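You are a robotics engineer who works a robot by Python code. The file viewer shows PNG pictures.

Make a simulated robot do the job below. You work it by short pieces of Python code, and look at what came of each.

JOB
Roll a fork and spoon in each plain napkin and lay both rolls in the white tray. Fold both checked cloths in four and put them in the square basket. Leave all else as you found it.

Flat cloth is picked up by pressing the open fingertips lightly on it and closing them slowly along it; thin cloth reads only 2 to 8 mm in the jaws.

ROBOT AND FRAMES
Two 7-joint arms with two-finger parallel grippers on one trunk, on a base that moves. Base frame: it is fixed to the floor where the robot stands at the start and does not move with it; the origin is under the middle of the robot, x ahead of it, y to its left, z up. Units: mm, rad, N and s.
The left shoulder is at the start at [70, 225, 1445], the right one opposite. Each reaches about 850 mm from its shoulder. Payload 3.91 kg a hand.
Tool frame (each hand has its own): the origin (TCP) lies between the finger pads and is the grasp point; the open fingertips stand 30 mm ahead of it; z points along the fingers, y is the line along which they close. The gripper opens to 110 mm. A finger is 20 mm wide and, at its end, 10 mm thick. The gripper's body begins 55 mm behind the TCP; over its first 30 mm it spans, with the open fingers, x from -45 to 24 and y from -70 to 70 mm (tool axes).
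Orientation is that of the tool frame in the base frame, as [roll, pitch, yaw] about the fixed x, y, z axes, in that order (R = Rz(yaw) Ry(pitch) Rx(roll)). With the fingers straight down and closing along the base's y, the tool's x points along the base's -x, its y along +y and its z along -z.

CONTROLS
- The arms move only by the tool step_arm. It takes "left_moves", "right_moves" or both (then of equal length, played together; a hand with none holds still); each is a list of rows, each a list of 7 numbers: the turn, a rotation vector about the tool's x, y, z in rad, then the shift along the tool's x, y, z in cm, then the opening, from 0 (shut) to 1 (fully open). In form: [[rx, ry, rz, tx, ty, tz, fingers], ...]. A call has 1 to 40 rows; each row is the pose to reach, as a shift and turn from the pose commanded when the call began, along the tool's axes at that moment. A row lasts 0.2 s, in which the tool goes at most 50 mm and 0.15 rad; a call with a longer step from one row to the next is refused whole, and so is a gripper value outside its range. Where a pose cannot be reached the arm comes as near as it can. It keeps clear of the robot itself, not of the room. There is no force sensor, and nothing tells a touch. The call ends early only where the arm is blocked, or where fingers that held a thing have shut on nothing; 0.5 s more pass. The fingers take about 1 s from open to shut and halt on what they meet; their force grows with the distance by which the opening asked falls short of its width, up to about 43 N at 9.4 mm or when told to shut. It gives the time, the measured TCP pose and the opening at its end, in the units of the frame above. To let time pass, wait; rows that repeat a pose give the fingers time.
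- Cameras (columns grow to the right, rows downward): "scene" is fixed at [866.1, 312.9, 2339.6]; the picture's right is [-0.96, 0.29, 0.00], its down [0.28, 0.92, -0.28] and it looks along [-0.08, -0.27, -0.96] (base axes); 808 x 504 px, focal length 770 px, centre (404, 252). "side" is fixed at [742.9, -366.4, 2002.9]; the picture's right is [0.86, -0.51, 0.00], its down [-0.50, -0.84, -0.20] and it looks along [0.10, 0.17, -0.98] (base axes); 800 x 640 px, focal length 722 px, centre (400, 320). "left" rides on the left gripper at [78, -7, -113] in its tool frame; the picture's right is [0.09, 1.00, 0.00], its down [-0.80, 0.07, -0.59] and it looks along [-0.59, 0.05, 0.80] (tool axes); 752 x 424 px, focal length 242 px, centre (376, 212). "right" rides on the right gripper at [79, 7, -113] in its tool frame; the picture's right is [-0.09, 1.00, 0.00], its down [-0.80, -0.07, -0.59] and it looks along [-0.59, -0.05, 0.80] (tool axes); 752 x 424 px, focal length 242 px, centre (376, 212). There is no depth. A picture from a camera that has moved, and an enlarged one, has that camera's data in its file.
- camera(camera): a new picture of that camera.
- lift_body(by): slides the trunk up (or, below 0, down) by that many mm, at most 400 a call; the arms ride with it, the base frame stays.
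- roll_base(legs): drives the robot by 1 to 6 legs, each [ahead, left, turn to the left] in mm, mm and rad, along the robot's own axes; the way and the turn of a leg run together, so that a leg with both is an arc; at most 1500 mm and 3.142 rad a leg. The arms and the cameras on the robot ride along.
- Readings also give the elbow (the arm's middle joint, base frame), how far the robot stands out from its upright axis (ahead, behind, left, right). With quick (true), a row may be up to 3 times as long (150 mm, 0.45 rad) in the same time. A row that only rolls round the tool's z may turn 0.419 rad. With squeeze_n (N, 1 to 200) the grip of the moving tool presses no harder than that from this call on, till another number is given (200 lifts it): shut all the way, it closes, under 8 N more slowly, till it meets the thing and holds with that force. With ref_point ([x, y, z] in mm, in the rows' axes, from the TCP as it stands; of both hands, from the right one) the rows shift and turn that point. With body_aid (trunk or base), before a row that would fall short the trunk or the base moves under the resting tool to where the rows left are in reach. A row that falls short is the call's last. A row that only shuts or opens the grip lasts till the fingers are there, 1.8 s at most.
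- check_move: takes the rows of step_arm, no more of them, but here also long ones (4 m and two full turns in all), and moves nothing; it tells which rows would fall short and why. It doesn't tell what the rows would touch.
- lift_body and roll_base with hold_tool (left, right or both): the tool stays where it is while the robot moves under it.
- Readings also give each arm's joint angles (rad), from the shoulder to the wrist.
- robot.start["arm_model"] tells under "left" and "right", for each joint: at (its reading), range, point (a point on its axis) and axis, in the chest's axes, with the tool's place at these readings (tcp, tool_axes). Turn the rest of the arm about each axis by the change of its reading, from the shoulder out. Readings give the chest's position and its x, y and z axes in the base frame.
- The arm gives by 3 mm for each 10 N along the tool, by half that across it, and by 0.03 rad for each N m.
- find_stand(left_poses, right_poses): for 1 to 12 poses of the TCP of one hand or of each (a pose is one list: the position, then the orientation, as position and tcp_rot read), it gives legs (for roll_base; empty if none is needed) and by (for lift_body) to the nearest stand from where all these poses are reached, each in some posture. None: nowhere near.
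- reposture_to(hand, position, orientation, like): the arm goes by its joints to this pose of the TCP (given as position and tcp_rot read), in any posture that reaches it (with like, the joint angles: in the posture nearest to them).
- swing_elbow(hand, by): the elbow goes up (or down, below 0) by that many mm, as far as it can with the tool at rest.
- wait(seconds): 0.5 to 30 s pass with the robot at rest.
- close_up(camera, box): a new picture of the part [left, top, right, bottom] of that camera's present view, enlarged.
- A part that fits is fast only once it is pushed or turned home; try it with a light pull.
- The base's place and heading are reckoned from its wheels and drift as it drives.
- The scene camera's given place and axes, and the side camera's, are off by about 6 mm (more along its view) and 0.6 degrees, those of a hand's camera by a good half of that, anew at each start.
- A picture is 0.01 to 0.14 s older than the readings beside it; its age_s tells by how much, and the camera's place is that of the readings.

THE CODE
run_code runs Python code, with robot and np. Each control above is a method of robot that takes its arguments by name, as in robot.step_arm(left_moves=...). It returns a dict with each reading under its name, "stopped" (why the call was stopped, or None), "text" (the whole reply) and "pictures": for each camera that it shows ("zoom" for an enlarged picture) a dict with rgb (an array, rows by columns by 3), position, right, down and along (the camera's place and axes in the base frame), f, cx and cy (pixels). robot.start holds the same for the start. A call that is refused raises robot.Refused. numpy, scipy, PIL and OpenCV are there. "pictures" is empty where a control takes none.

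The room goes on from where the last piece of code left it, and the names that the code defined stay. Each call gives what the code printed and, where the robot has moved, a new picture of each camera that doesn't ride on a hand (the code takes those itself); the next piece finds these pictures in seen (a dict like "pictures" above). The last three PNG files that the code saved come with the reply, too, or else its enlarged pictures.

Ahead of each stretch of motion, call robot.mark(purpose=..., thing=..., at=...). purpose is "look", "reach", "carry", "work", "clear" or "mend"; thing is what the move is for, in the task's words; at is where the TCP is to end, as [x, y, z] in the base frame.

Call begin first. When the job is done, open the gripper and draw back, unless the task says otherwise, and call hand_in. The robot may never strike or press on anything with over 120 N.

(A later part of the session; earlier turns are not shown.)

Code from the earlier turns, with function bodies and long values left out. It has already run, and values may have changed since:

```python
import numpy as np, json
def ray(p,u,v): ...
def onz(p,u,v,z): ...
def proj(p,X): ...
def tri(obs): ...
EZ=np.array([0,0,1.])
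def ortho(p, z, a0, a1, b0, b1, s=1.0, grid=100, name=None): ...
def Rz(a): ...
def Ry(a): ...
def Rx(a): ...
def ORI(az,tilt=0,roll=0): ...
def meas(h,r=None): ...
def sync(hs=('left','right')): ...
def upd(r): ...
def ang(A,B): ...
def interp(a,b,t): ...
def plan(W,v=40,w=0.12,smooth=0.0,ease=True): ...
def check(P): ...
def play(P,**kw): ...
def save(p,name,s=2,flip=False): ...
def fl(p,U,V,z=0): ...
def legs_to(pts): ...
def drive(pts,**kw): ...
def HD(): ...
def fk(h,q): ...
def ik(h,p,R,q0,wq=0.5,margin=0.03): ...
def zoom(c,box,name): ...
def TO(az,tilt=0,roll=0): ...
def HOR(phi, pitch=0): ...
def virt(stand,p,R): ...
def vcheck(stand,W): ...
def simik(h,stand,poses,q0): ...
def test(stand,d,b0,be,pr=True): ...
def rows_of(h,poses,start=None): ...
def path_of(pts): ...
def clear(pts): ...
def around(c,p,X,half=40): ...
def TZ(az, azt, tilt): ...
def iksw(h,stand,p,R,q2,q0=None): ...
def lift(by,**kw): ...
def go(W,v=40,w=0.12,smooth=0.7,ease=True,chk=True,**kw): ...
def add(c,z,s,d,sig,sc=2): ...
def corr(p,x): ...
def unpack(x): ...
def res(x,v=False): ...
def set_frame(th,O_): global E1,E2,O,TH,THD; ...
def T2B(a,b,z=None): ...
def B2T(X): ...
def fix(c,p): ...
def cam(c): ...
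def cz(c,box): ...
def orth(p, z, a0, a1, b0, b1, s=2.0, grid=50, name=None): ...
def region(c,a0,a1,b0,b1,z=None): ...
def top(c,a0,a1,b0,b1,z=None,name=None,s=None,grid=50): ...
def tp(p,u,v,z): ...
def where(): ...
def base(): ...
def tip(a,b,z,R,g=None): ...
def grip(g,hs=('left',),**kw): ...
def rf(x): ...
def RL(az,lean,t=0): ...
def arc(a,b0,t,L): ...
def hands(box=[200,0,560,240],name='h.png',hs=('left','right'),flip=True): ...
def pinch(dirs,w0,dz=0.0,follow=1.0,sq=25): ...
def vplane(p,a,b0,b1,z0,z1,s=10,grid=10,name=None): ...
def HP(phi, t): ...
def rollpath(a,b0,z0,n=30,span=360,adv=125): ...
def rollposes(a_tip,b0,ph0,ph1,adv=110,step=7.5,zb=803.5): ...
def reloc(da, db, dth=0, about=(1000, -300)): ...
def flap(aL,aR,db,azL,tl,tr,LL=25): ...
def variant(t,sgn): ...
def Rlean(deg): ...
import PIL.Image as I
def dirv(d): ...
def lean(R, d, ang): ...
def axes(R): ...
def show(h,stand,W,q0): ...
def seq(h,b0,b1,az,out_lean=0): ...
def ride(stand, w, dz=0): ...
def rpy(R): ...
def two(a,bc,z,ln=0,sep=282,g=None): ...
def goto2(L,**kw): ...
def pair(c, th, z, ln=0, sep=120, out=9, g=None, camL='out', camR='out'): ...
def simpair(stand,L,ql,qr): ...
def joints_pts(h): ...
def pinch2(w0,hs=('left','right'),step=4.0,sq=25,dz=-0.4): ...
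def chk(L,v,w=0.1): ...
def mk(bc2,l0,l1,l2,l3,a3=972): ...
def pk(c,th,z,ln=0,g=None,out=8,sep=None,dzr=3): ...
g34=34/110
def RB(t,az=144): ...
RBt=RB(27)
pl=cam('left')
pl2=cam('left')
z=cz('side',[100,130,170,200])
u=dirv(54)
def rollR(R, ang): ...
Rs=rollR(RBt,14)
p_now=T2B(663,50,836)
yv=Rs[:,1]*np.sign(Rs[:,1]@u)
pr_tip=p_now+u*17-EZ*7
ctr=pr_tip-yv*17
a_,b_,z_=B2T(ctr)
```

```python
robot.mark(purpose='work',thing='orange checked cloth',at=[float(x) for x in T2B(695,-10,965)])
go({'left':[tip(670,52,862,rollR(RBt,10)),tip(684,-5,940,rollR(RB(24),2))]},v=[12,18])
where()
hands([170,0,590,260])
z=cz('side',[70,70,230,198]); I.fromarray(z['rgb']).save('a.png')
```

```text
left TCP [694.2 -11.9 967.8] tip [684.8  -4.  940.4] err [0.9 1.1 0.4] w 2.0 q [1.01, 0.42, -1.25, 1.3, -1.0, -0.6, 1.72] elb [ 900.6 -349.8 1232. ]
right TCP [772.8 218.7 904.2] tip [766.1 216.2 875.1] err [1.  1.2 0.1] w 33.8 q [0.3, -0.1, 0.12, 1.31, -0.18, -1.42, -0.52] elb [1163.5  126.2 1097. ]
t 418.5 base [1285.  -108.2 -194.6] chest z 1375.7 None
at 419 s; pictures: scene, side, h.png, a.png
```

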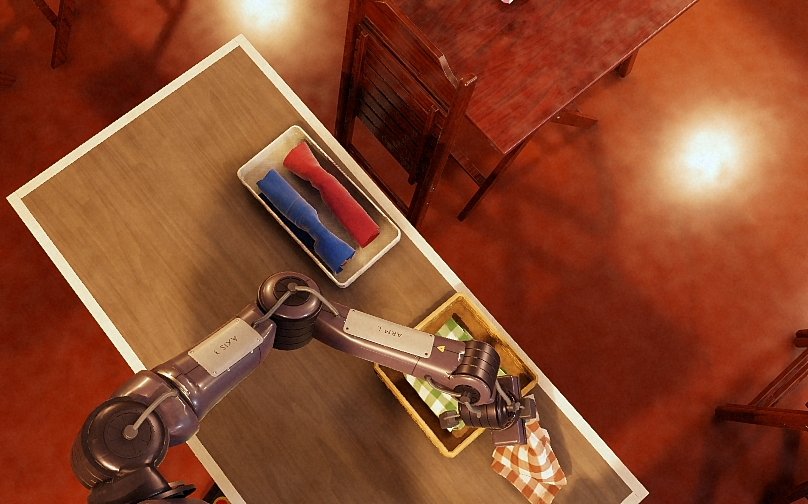

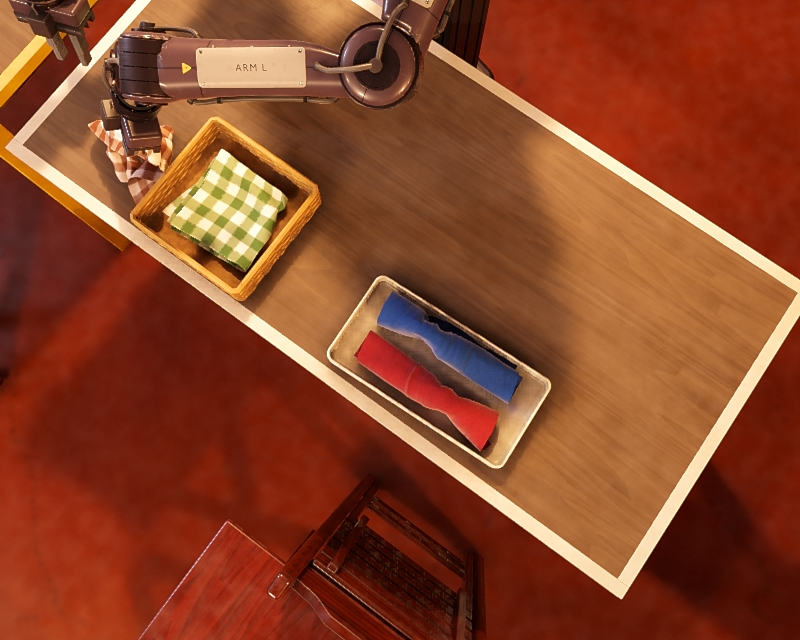

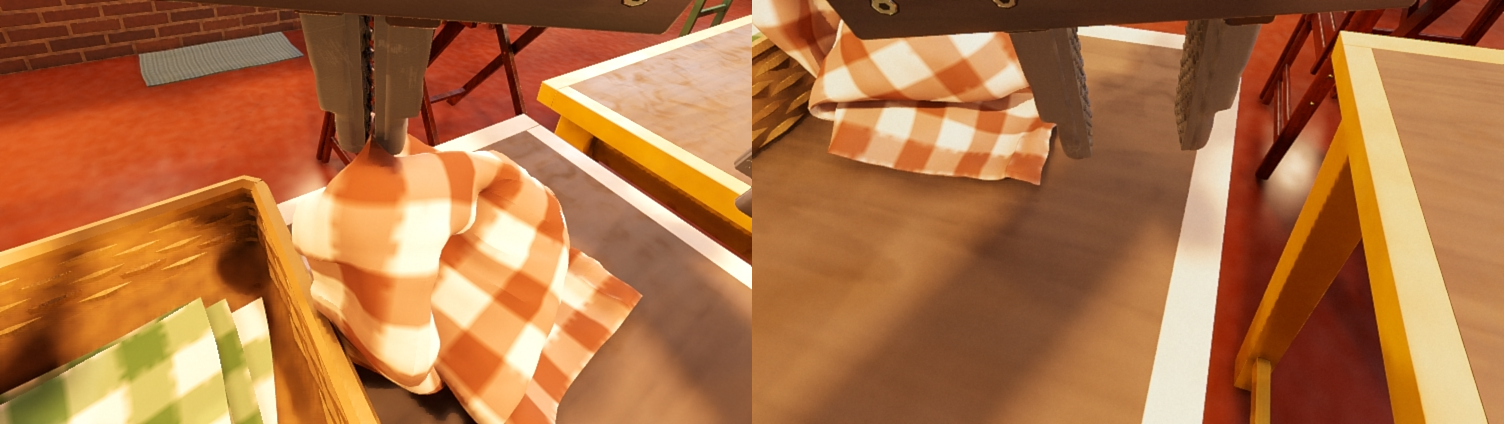

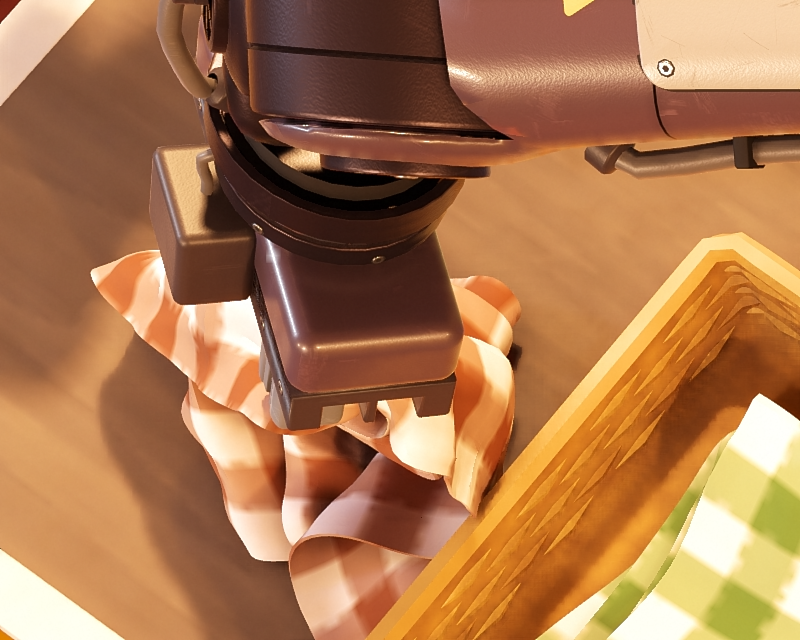

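```python
pl=cam('left'); pr=cam('right')
orth(pr,802,660,810,40,210,s=6,grid=10,name='or.png')
orth(pl,802,660,810,40,210,s=6,grid=10,name='ol.png')
```

```text
at 419 s; pictures: or.png, ol.png
```

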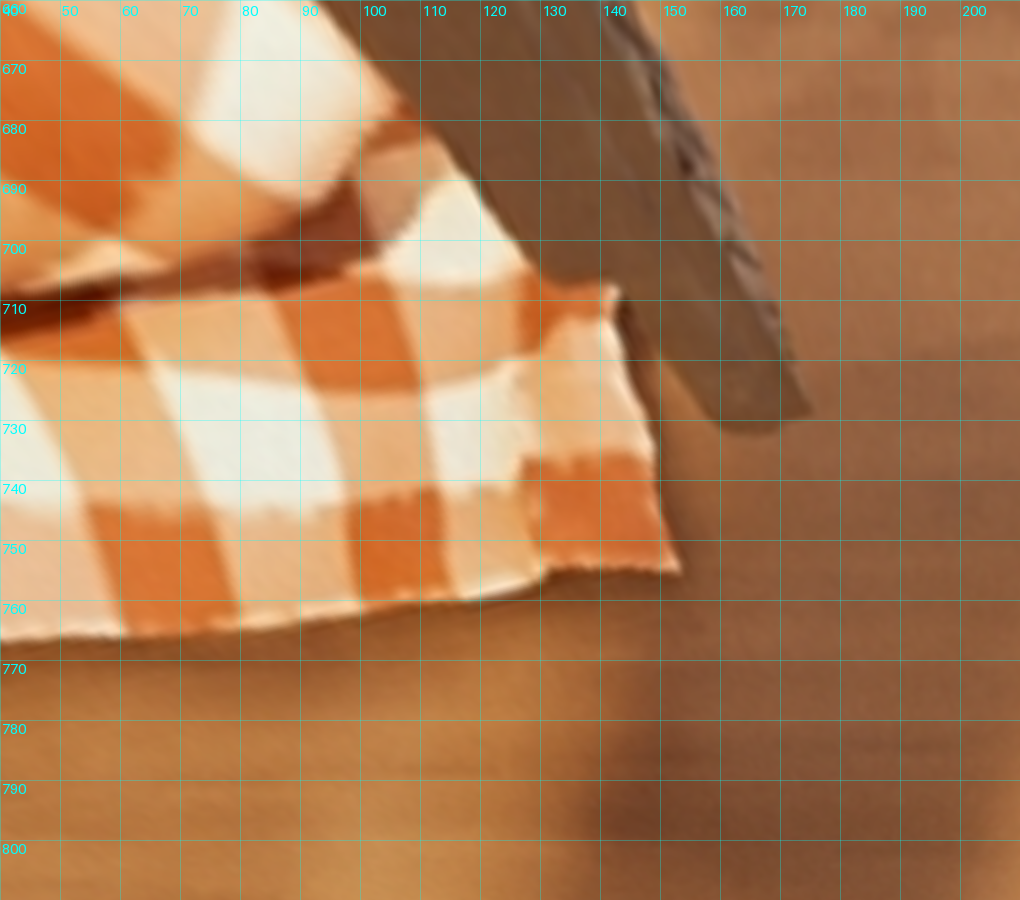

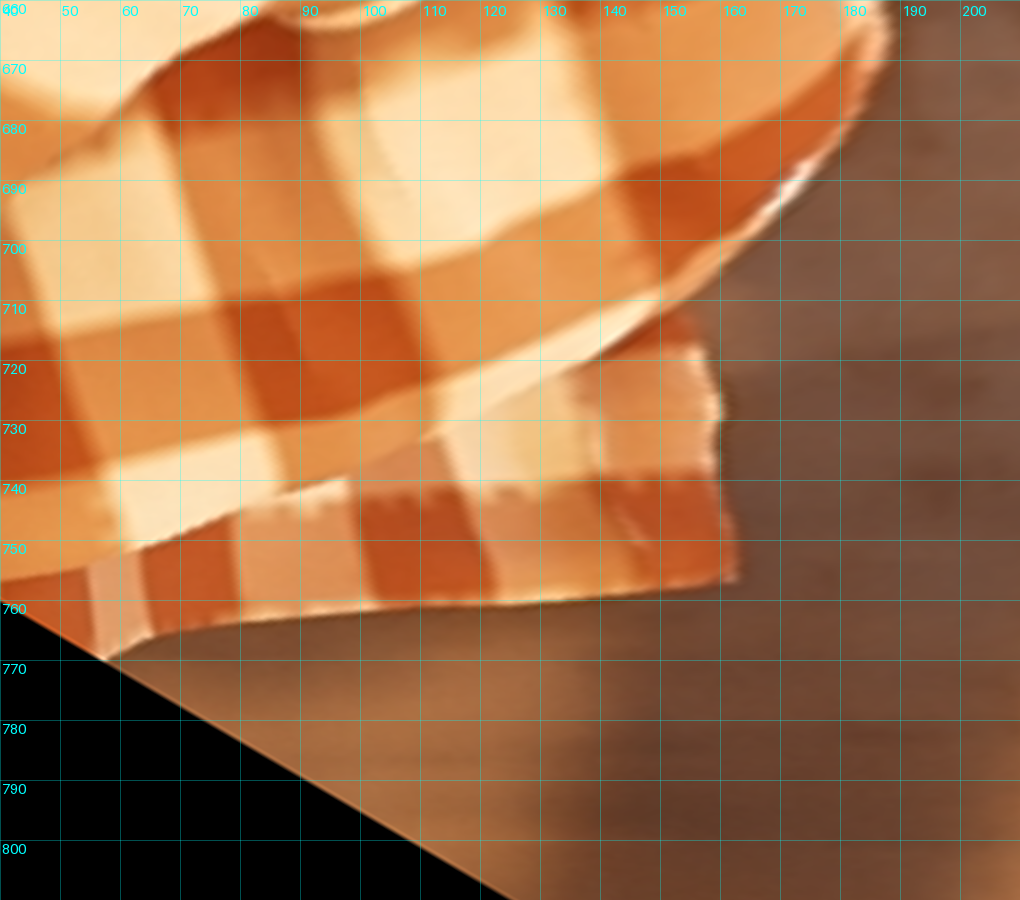

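```python
robot.mark(purpose='reach',thing='orange checked cloth',at=[float(x) for x in T2B(754,150,831)])
RA3=lean(TO(190,12),100,2)
go({'right':[tip(754,156,835,RA3,g34),tip(747.5,149,810,RA3,g34),tip(747.5,149,800.6,RA3,g34)]},v=[25,14,5])
where()
hands([280,90,470,230],hs=('right',))
```

```text
left TCP [694.7 -12.4 968.2] tip [685.3  -4.5 940.8] err [1.4 0.6 0.8] w 2.0 q [1.01, 0.42, -1.25, 1.3, -1.0, -0.6, 1.72] elb [ 900.6 -349.8 1232. ]
right TCP [754.7 151.8 832.5] tip [748.7 149.7 803.2] err [1.2 0.7 2.6] w 33.8 q [0.37, -0.13, -0.05, 1.01, 0.0, -1.2, -0.34] elb [1143.3  117.8 1106. ]
t 420.4 base [1285.  -108.1 -194.6] chest z 1375.9 None
at 420 s; pictures: scene, side, h.png
```

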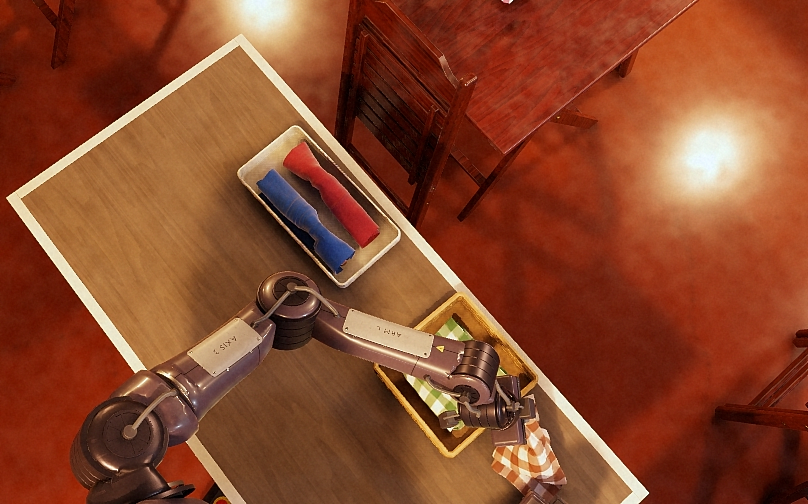

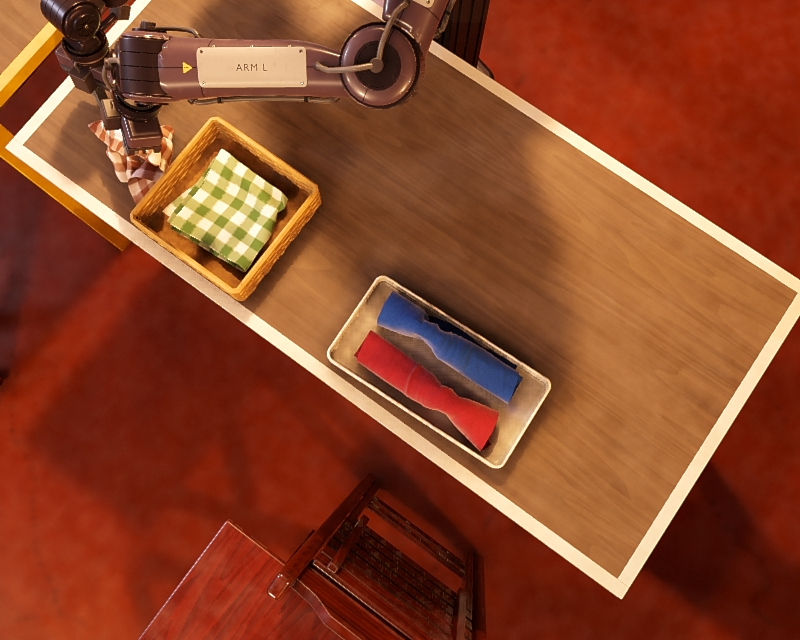

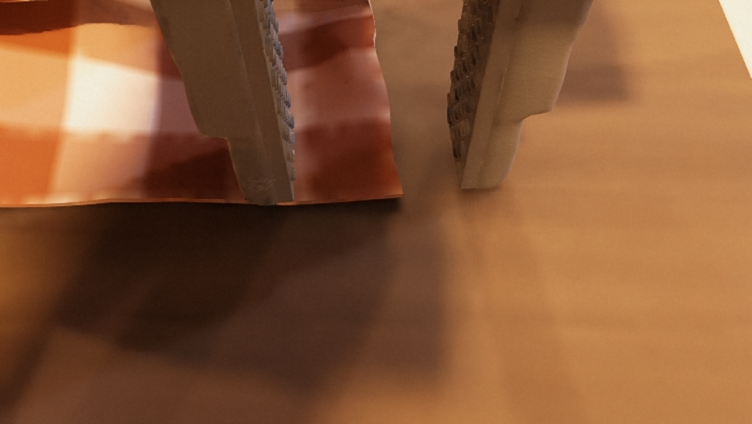

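```python
robot.mark(purpose='work',thing='orange checked cloth',at=[float(x) for x in T2B(757,138,831)])
pinch({'right':dirv(280)},33.8,follow=1)
where()
hands([280,90,470,230],hs=('right',))
```

```text
left TCP [694.4 -12.2 967.9] tip [685.   -4.3 940.5] err [1.  0.8 0.5] w 2.0 q [1.01, 0.42, -1.25, 1.3, -1.0, -0.6, 1.72] elb [ 900.6 -349.8 1232. ]
right TCP [755.3 138.  832.8] tip [749.3 136.  803.5] err [-0.7  1.1  2.9] w 1.8 q [0.35, -0.14, -0.09, 1.02, 0.02, -1.19, -0.33] elb [1146.6  113.  1105. ]
t 423.0 base [1285.  -108.2 -194.6] chest z 1375.8 None
at 423 s; pictures: scene, side, h.png
```

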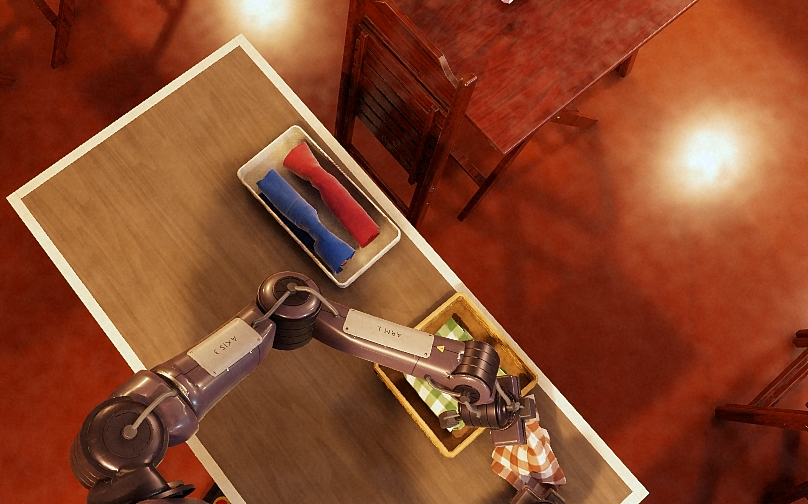

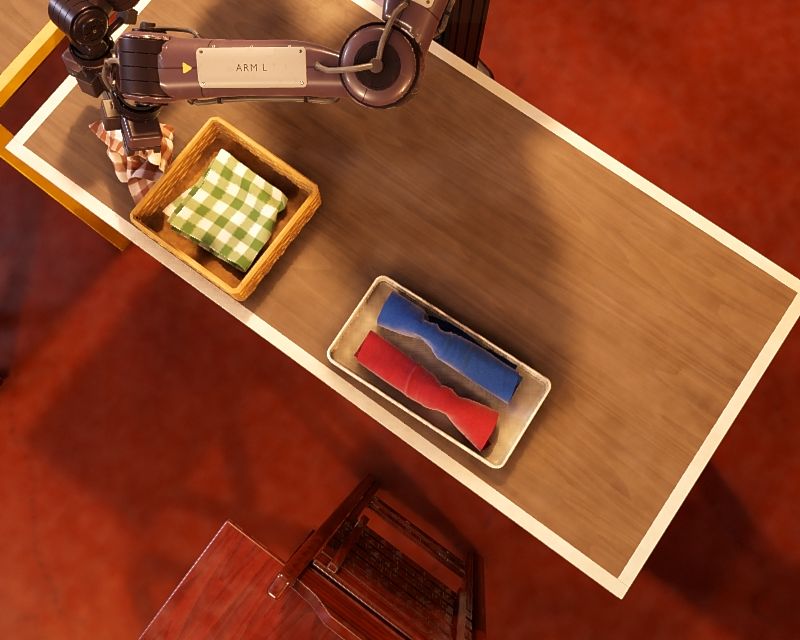

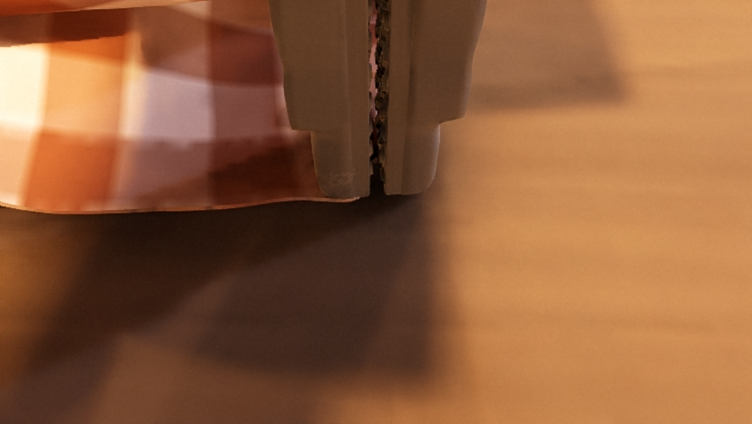

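```python
robot.mark(purpose='work',thing='orange checked cloth',at=[float(x) for x in T2B(780,245,1150)])
def RBl(az,t): return TO(az,t)
def RAr(az,ln,out=10): return lean(lean(TO(az),az-180,out),az+90,ln)
W={'left':[tip(690,0,955,RB(27)),tip(715,5,1030,RBl(158,38)),tip(760,5,1135,RBl(172,52))],
   'right':[tip(755,150,840,RAr(198,2,12)),tip(780,215,985,RAr(232,20)),tip(790,250,1135,RAr(262,42))]}
P=plan(W,v=[18,28,28],w=0.12,smooth=0.7)
print([round(float(np.linalg.norm((l[0]+30*l[1][:,2])-(r_[0]+30*r_[1][:,2])))) for l,r_ in zip(P['left'],P['right'])])
t=check(P)['text']
if t.startswith('every'):
    play(P); where()
    hands([100,0,660,320])
```

```text
[206, 203, 201, 202, 204, 208, 213, 219, 224, 228, 231, 235, 240, 245, 247]
15 rows: every row is in reach
left TCP [ 784.9    3.7 1153.4] tip [ 761.5    6.9 1134.9] err [ 1.5  2.  -0.1] w 2.0 q [0.53, 0.13, -0.69, 1.95, -1.26, -1.79, 2.02] elb [ 994.6 -294.6 1126. ]
right TCP [ 811.5  254.1 1157.6] tip [ 791.2  251.8 1135.6] err [1.2 1.7 0.6] w 1.8 q [0.89, 1.19, -0.85, 2.04, -1.0, -0.41, 0.37] elb [1240.5  416.2 1307. ]
t 428.8 base [1285.  -108.2 -194.6] chest z 1375.6 None
at 430 s; pictures: scene, side, h.png
```

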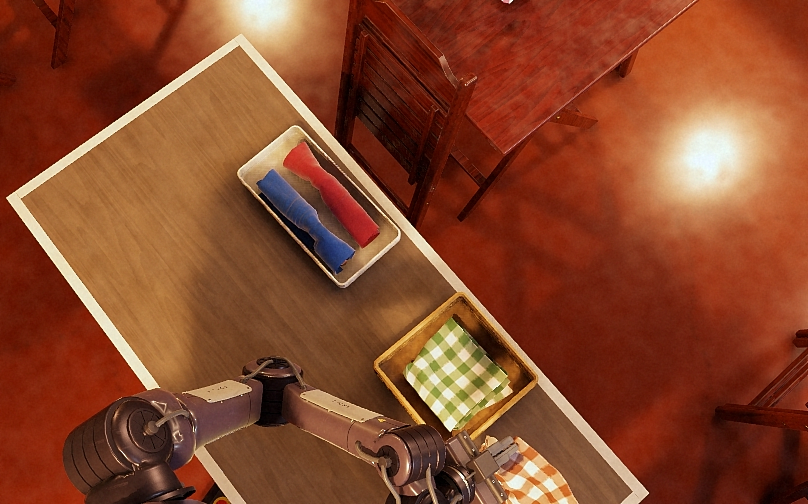

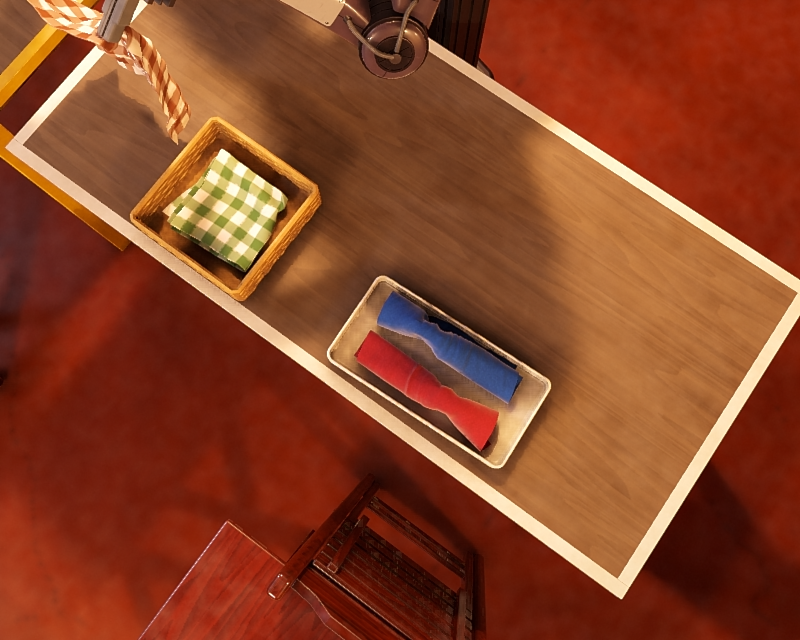

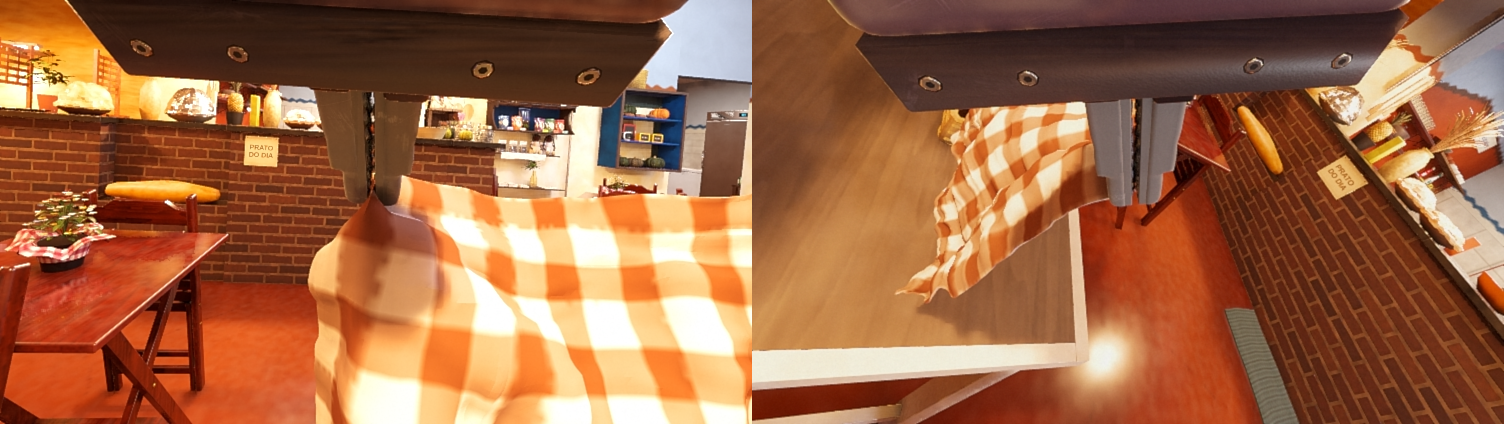

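```python
pl=cam('left'); pr=cam('right')
save(pl,'l.png',2,True); 
z=cz('right',[370,0,620,220]); I.fromarray(z['rgb'][::-1,::-1]).resize((1504,848),I.LANCZOS).save('r.png')
z=cz('side',[20,0,220,160]); I.fromarray(z['rgb']).resize((1200,960),I.LANCZOS).save('a.png')
```

```text
at 432 s; pictures: l.png, r.png, a.png
```

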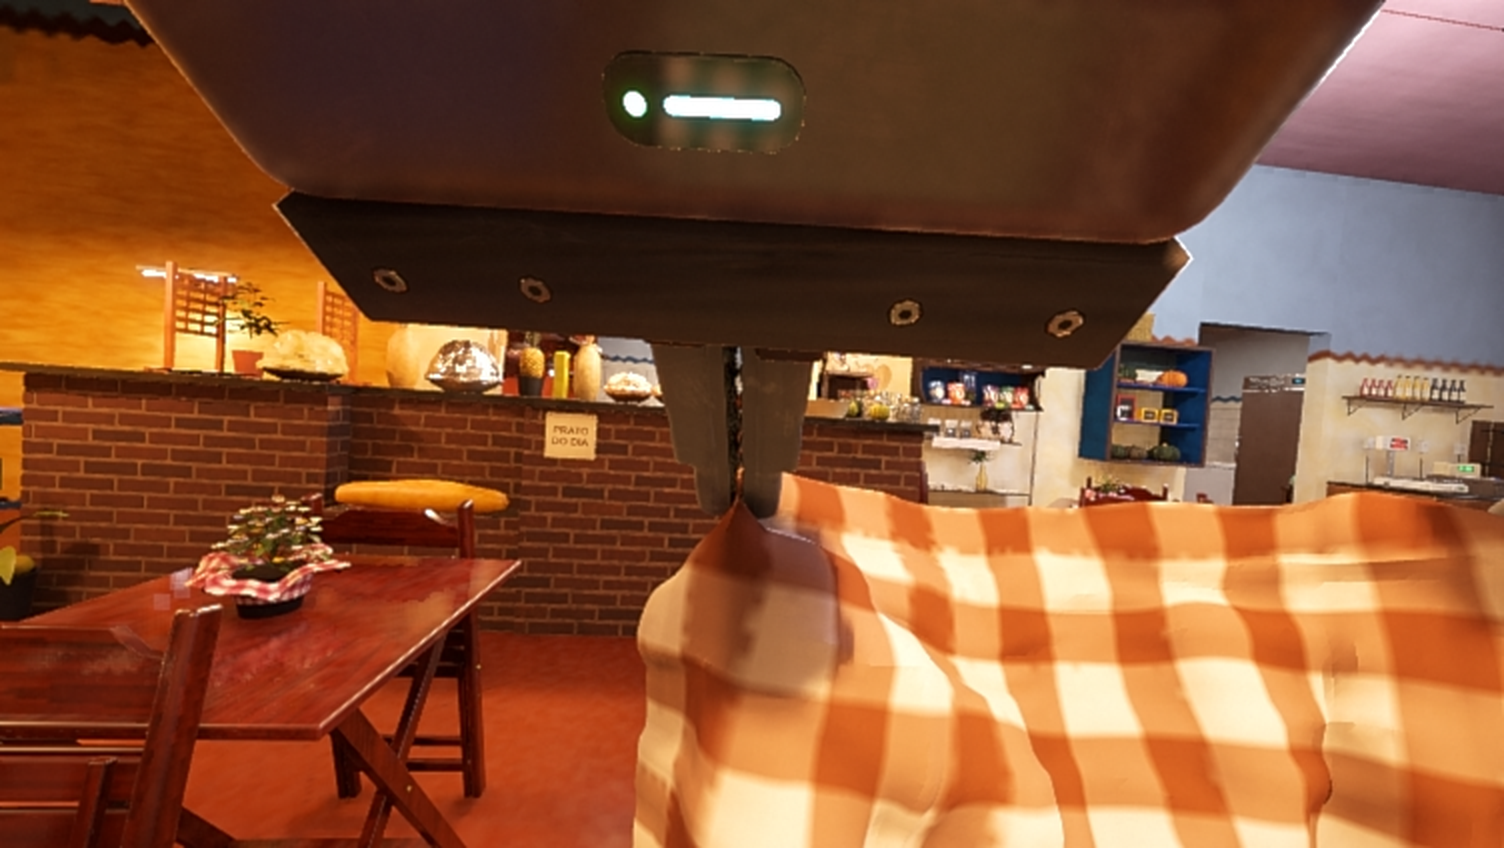

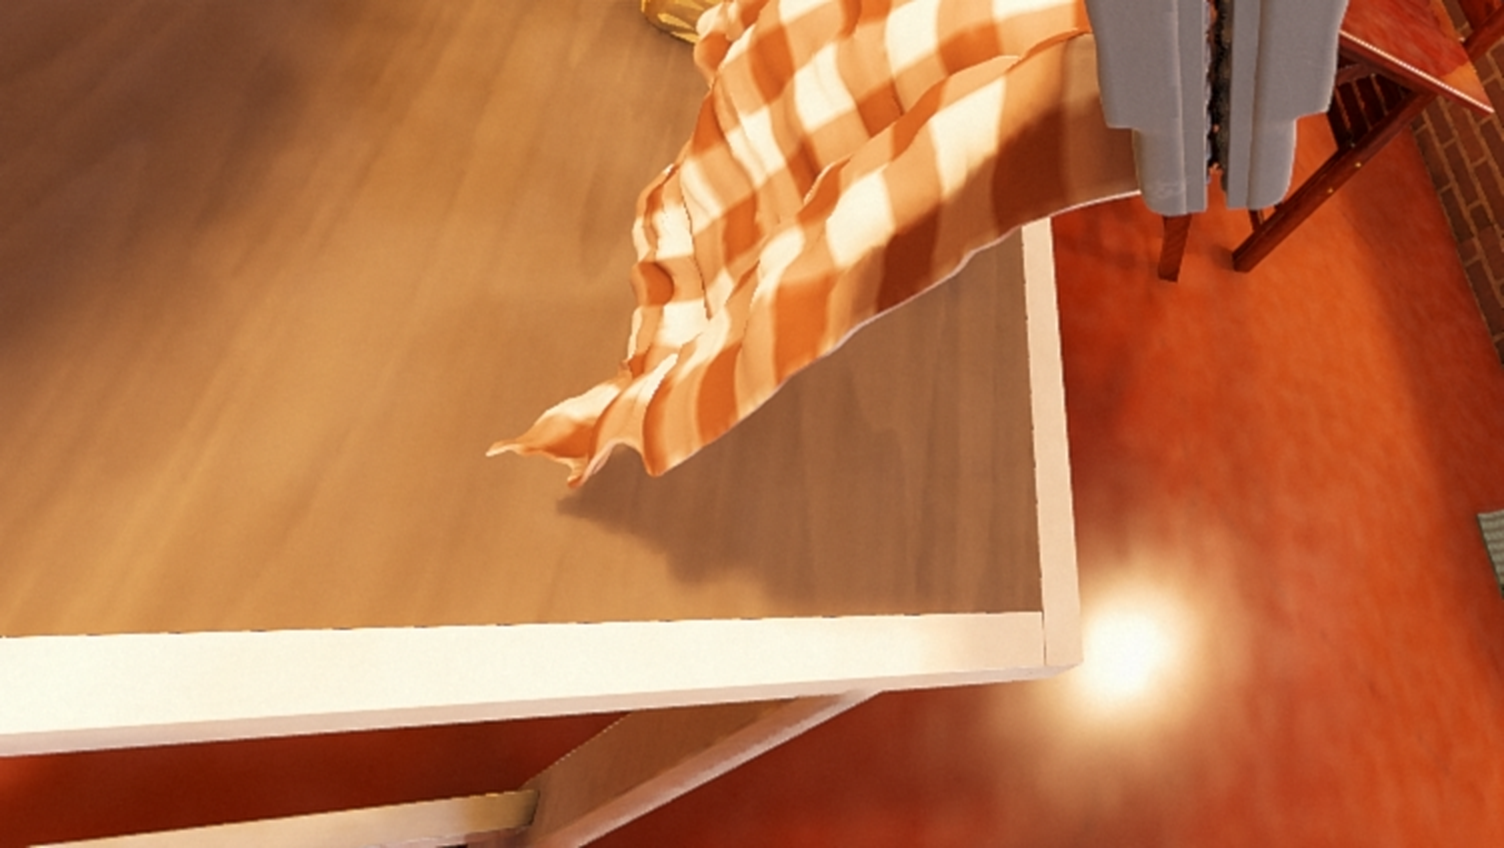

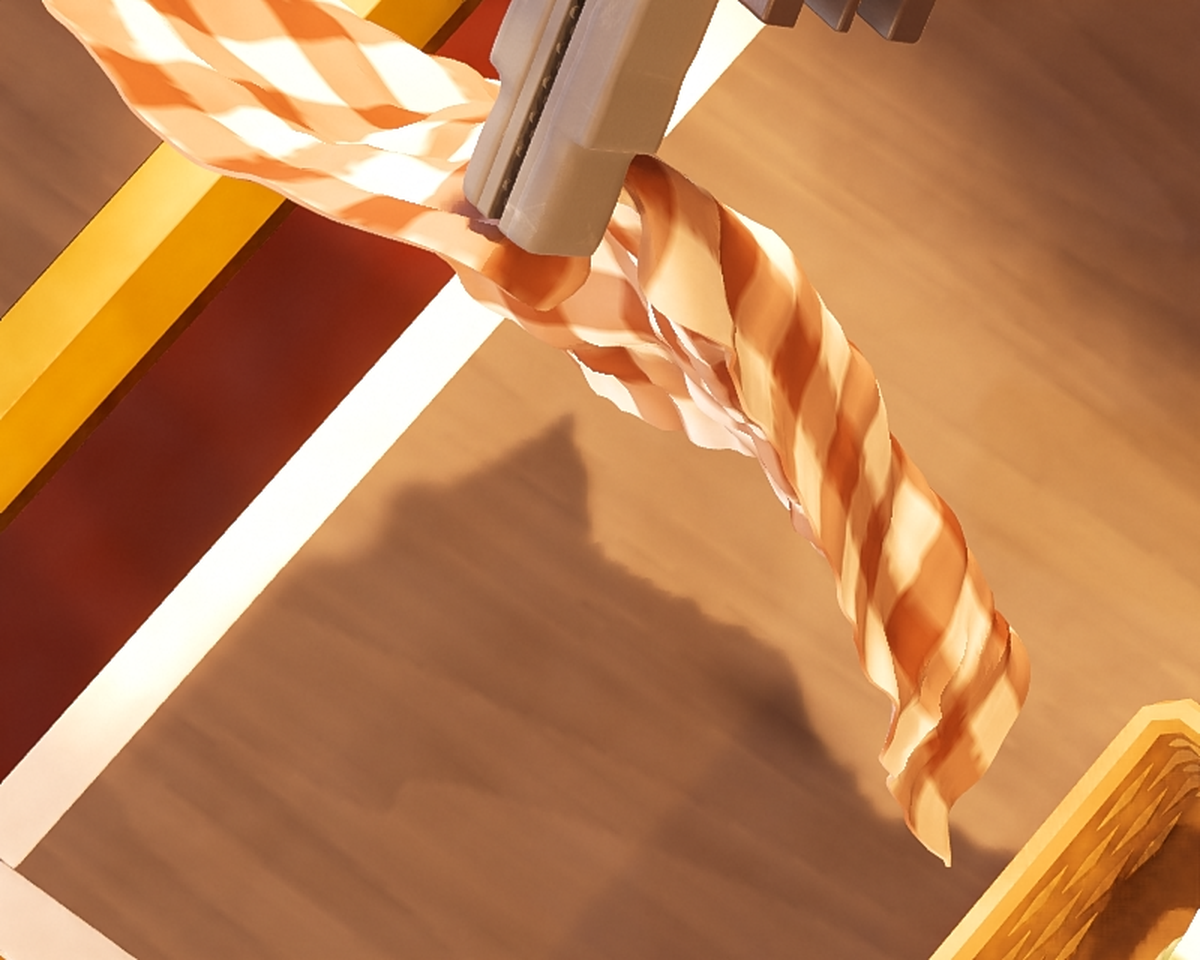

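```python
S4=(1475,-110,180)
print(clear([S4]))
def RAr(az,ln,out=10): return lean(lean(TO(az),az-180,out),az+90,ln)
def cur(a,z,bc=-110,sep=258,tl=55,lr=45,azl=180,g=(None,None)):
    return tip(a,bc-sep/2,z,TO(azl,tl),g[0]),tip(a,bc+sep/2,z,RAr(270,lr),g[1])
Ll=[cur(935,1195),cur(868,1150),cur(900,1105),cur(990,1050),cur(1120,920),cur(1200,840,tl=60,lr=50),cur(1230,822,tl=65,lr=55)]
print(vcheck(S4+(1437,),{'left':[x[0][:2] for x in Ll],'right':[x[1][:2] for x in Ll]}))
robot.mark(purpose='carry',thing='orange checked cloth',at=[float(x) for x in T2B(960,-130,1215)])
lift(62)
drive([S4])
where()
```

```text
legNR 832; legFR 1032; legNL 305; D2foot 1716; chair3 1745; chair1 917; yleg 456; [1475. -110. -180.]
None
every row is in reach
legs [[-189.23, -22.36, 0.25]]
base [1469.2 -112.6 -180.1] None
left TCP [ 962.7 -128.9 1216.1] tip [ 939.2 -131.8 1197.7] err [0. 0. 0.] w 2.0 q [0.54, 0.14, -0.69, 1.95, -1.25, -1.79, 2.02] elb [1237.8 -365.8 1188. ]
right TCP [ 925.1  120.5 1220.1] tip [ 906.1  113.  1198.2] err [0. 0. 0.] w 1.8 q [0.89, 1.19, -0.85, 2.04, -1.0, -0.4, 0.36] elb [1297.7  384.9 1368. ]
t 435.3 base [1469.2 -112.6 -180.1] chest z 1436.8 None
at 436 s; pictures: scene, side
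```

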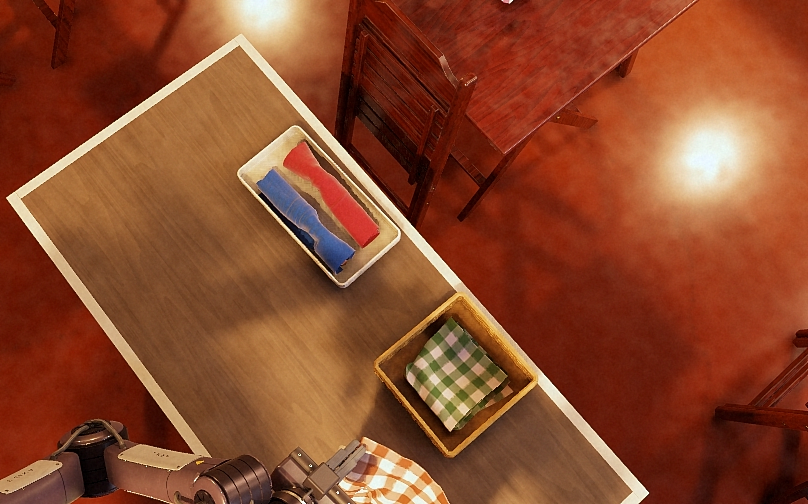

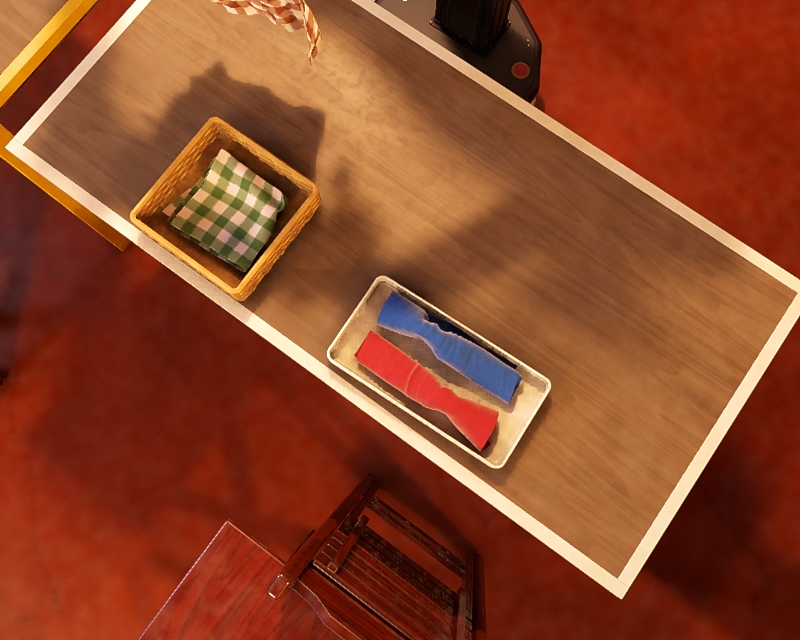

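```python
bc5=-122
L=[cur(900,1180,bc=-70,sep=252,tl=53,lr=44),cur(886,1138,bc=bc5,sep=257,azl=186)]
P,t=chk(L,28,w=0.1); print(t)
if t.startswith('every'):
    robot.mark(purpose='work',thing='orange checked cloth',at=[float(x) for x in T2B(910,-250,1155)])
    play(P); where()
    hands([60,0,700,360])
    z=cz('side',[200,0,420,176]); I.fromarray(z['rgb']).resize((1200,960),I.LANCZOS).save('a.png')
```

```text
every row is in reach
left TCP [ 909.  -249.  1154.3] tip [ 884.5 -251.6 1137.1] err [-1.5 -1.1 -0.9] w 2.0 q [1.01, 0.83, -1.36, 1.99, -0.57, -1.22, 2.01] elb [1218.2 -545.6 1324. ]
right TCP [ 905.7   10.7 1157.8] tip [ 884.8    5.5 1136.9] err [-1.2 -1.1 -1.1] w 1.8 q [0.86, 0.84, -1.03, 1.95, -0.84, -0.85, 0.38] elb [1235.7  322.9 1304. ]
t 441.5 base [1469.1 -112.6 -179.9] chest z 1436.4 None
at 442 s; pictures: scene, side, h.png, a.png
```

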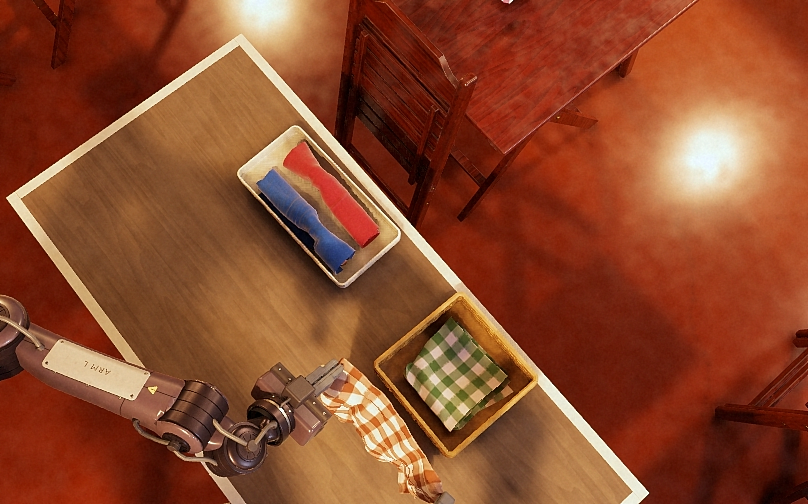

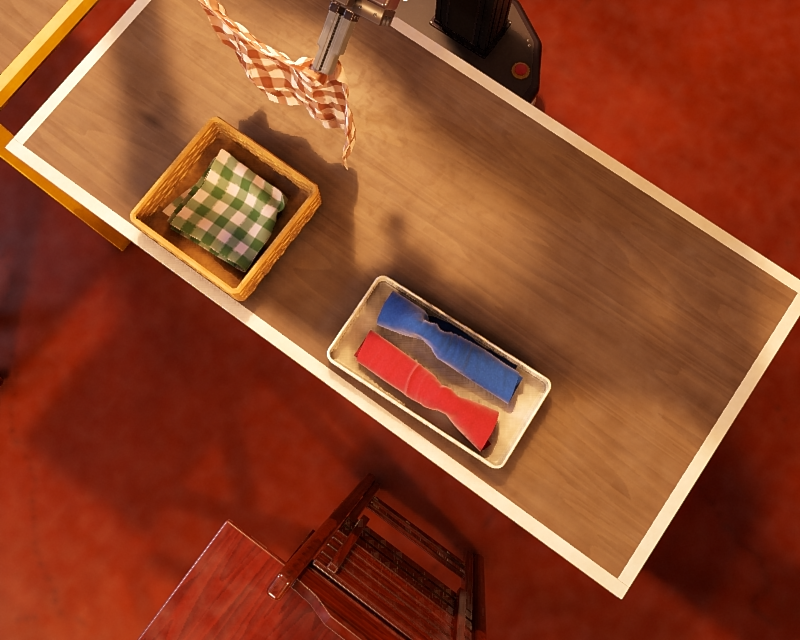

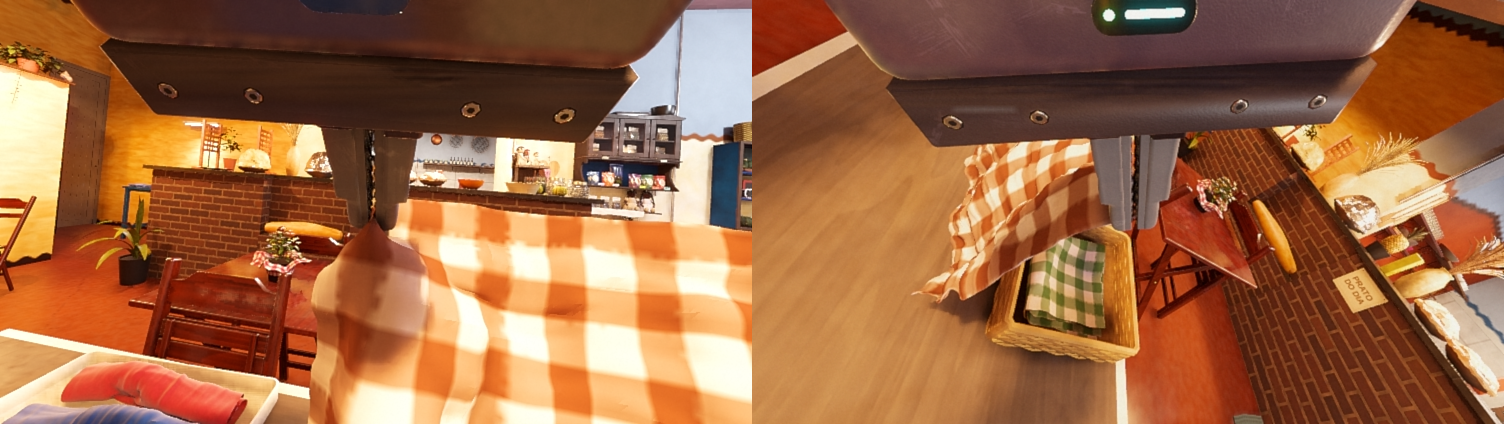

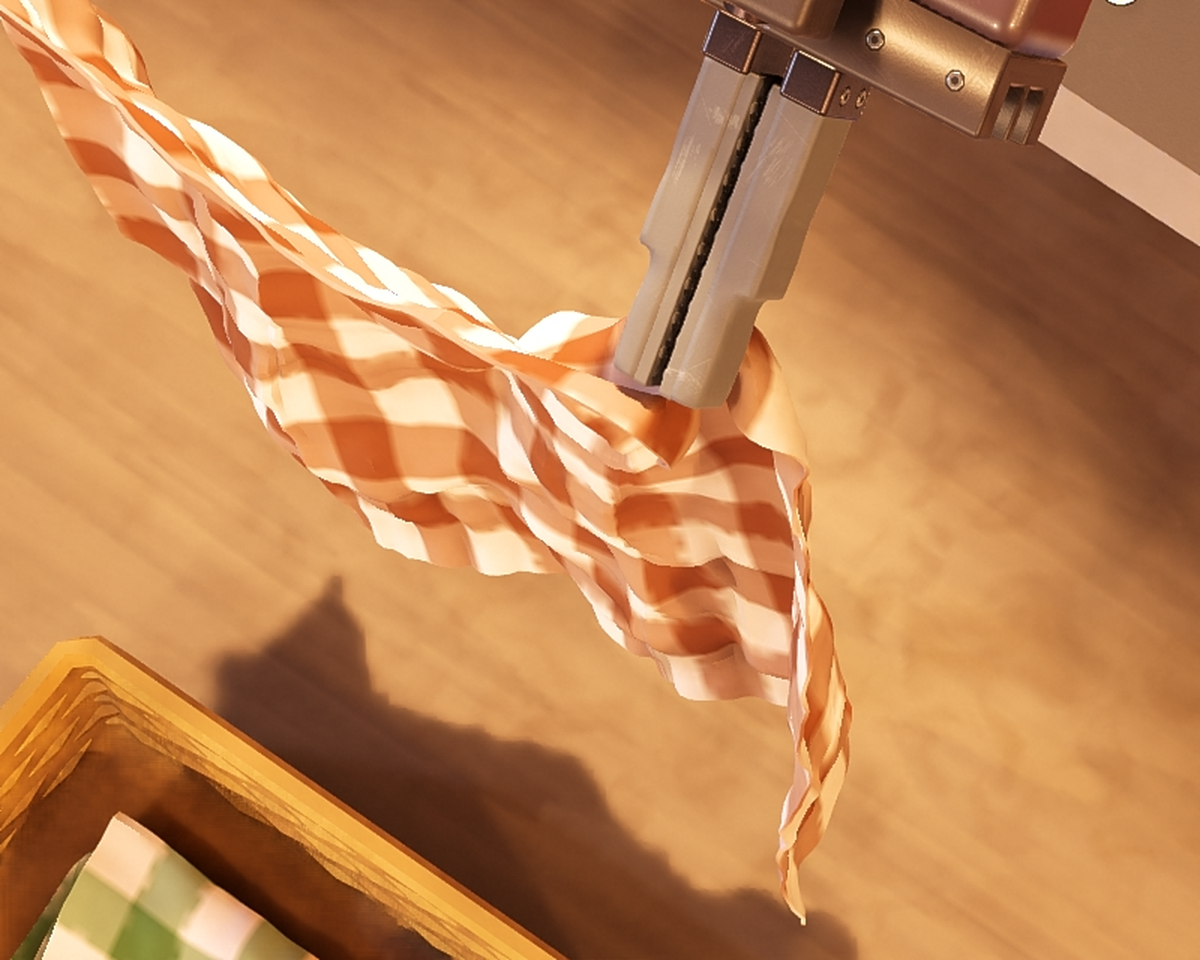

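```python
def c5(a,z,tl=55,lr=45): return cur(a,z,bc=bc5,sep=257,azl=186,tl=tl,lr=lr)
L=[c5(897,1114),c5(965,1078),c5(1080,972,57,47),c5(1178,862,60,52),c5(1222,826,64,58)]
P,t=chk(L,[14,18,26,26,16],w=0.1); print(t)
if t.startswith('every'):
    robot.mark(purpose='work',thing='orange checked cloth',at=[float(x) for x in T2B(1249,-248,839)])
    play(P); where()
    hands([60,0,700,360])
    q=top('side',840,1240,-360,80,805,name='g.png',s=2.8,grid=20)
```

```text
every row is in reach
left TCP [1246.9 -249.2  838.1] tip [1220.1 -251.9  824.9] err [-2.  -1.5 -1.1] w 2.0 q [-0.59, 0.22, -0.8, 1.31, 0.96, 0.26, 0.49] elb [1556.5 -388.8 1183. ]
right TCP [1246.5   11.6  841.4] tip [1221.5    6.4  825.6] err [-0.5 -0.1 -0.3] w 1.8 q [0.03, 0.57, -1.84, 1.37, 1.28, -0.33, -0.65] elb [1401.7  258.  1174. ]
t 450.6 base [1469.1 -112.6 -179.9] chest z 1436.6 None
at 451 s; pictures: scene, side, h.png, g.png
```

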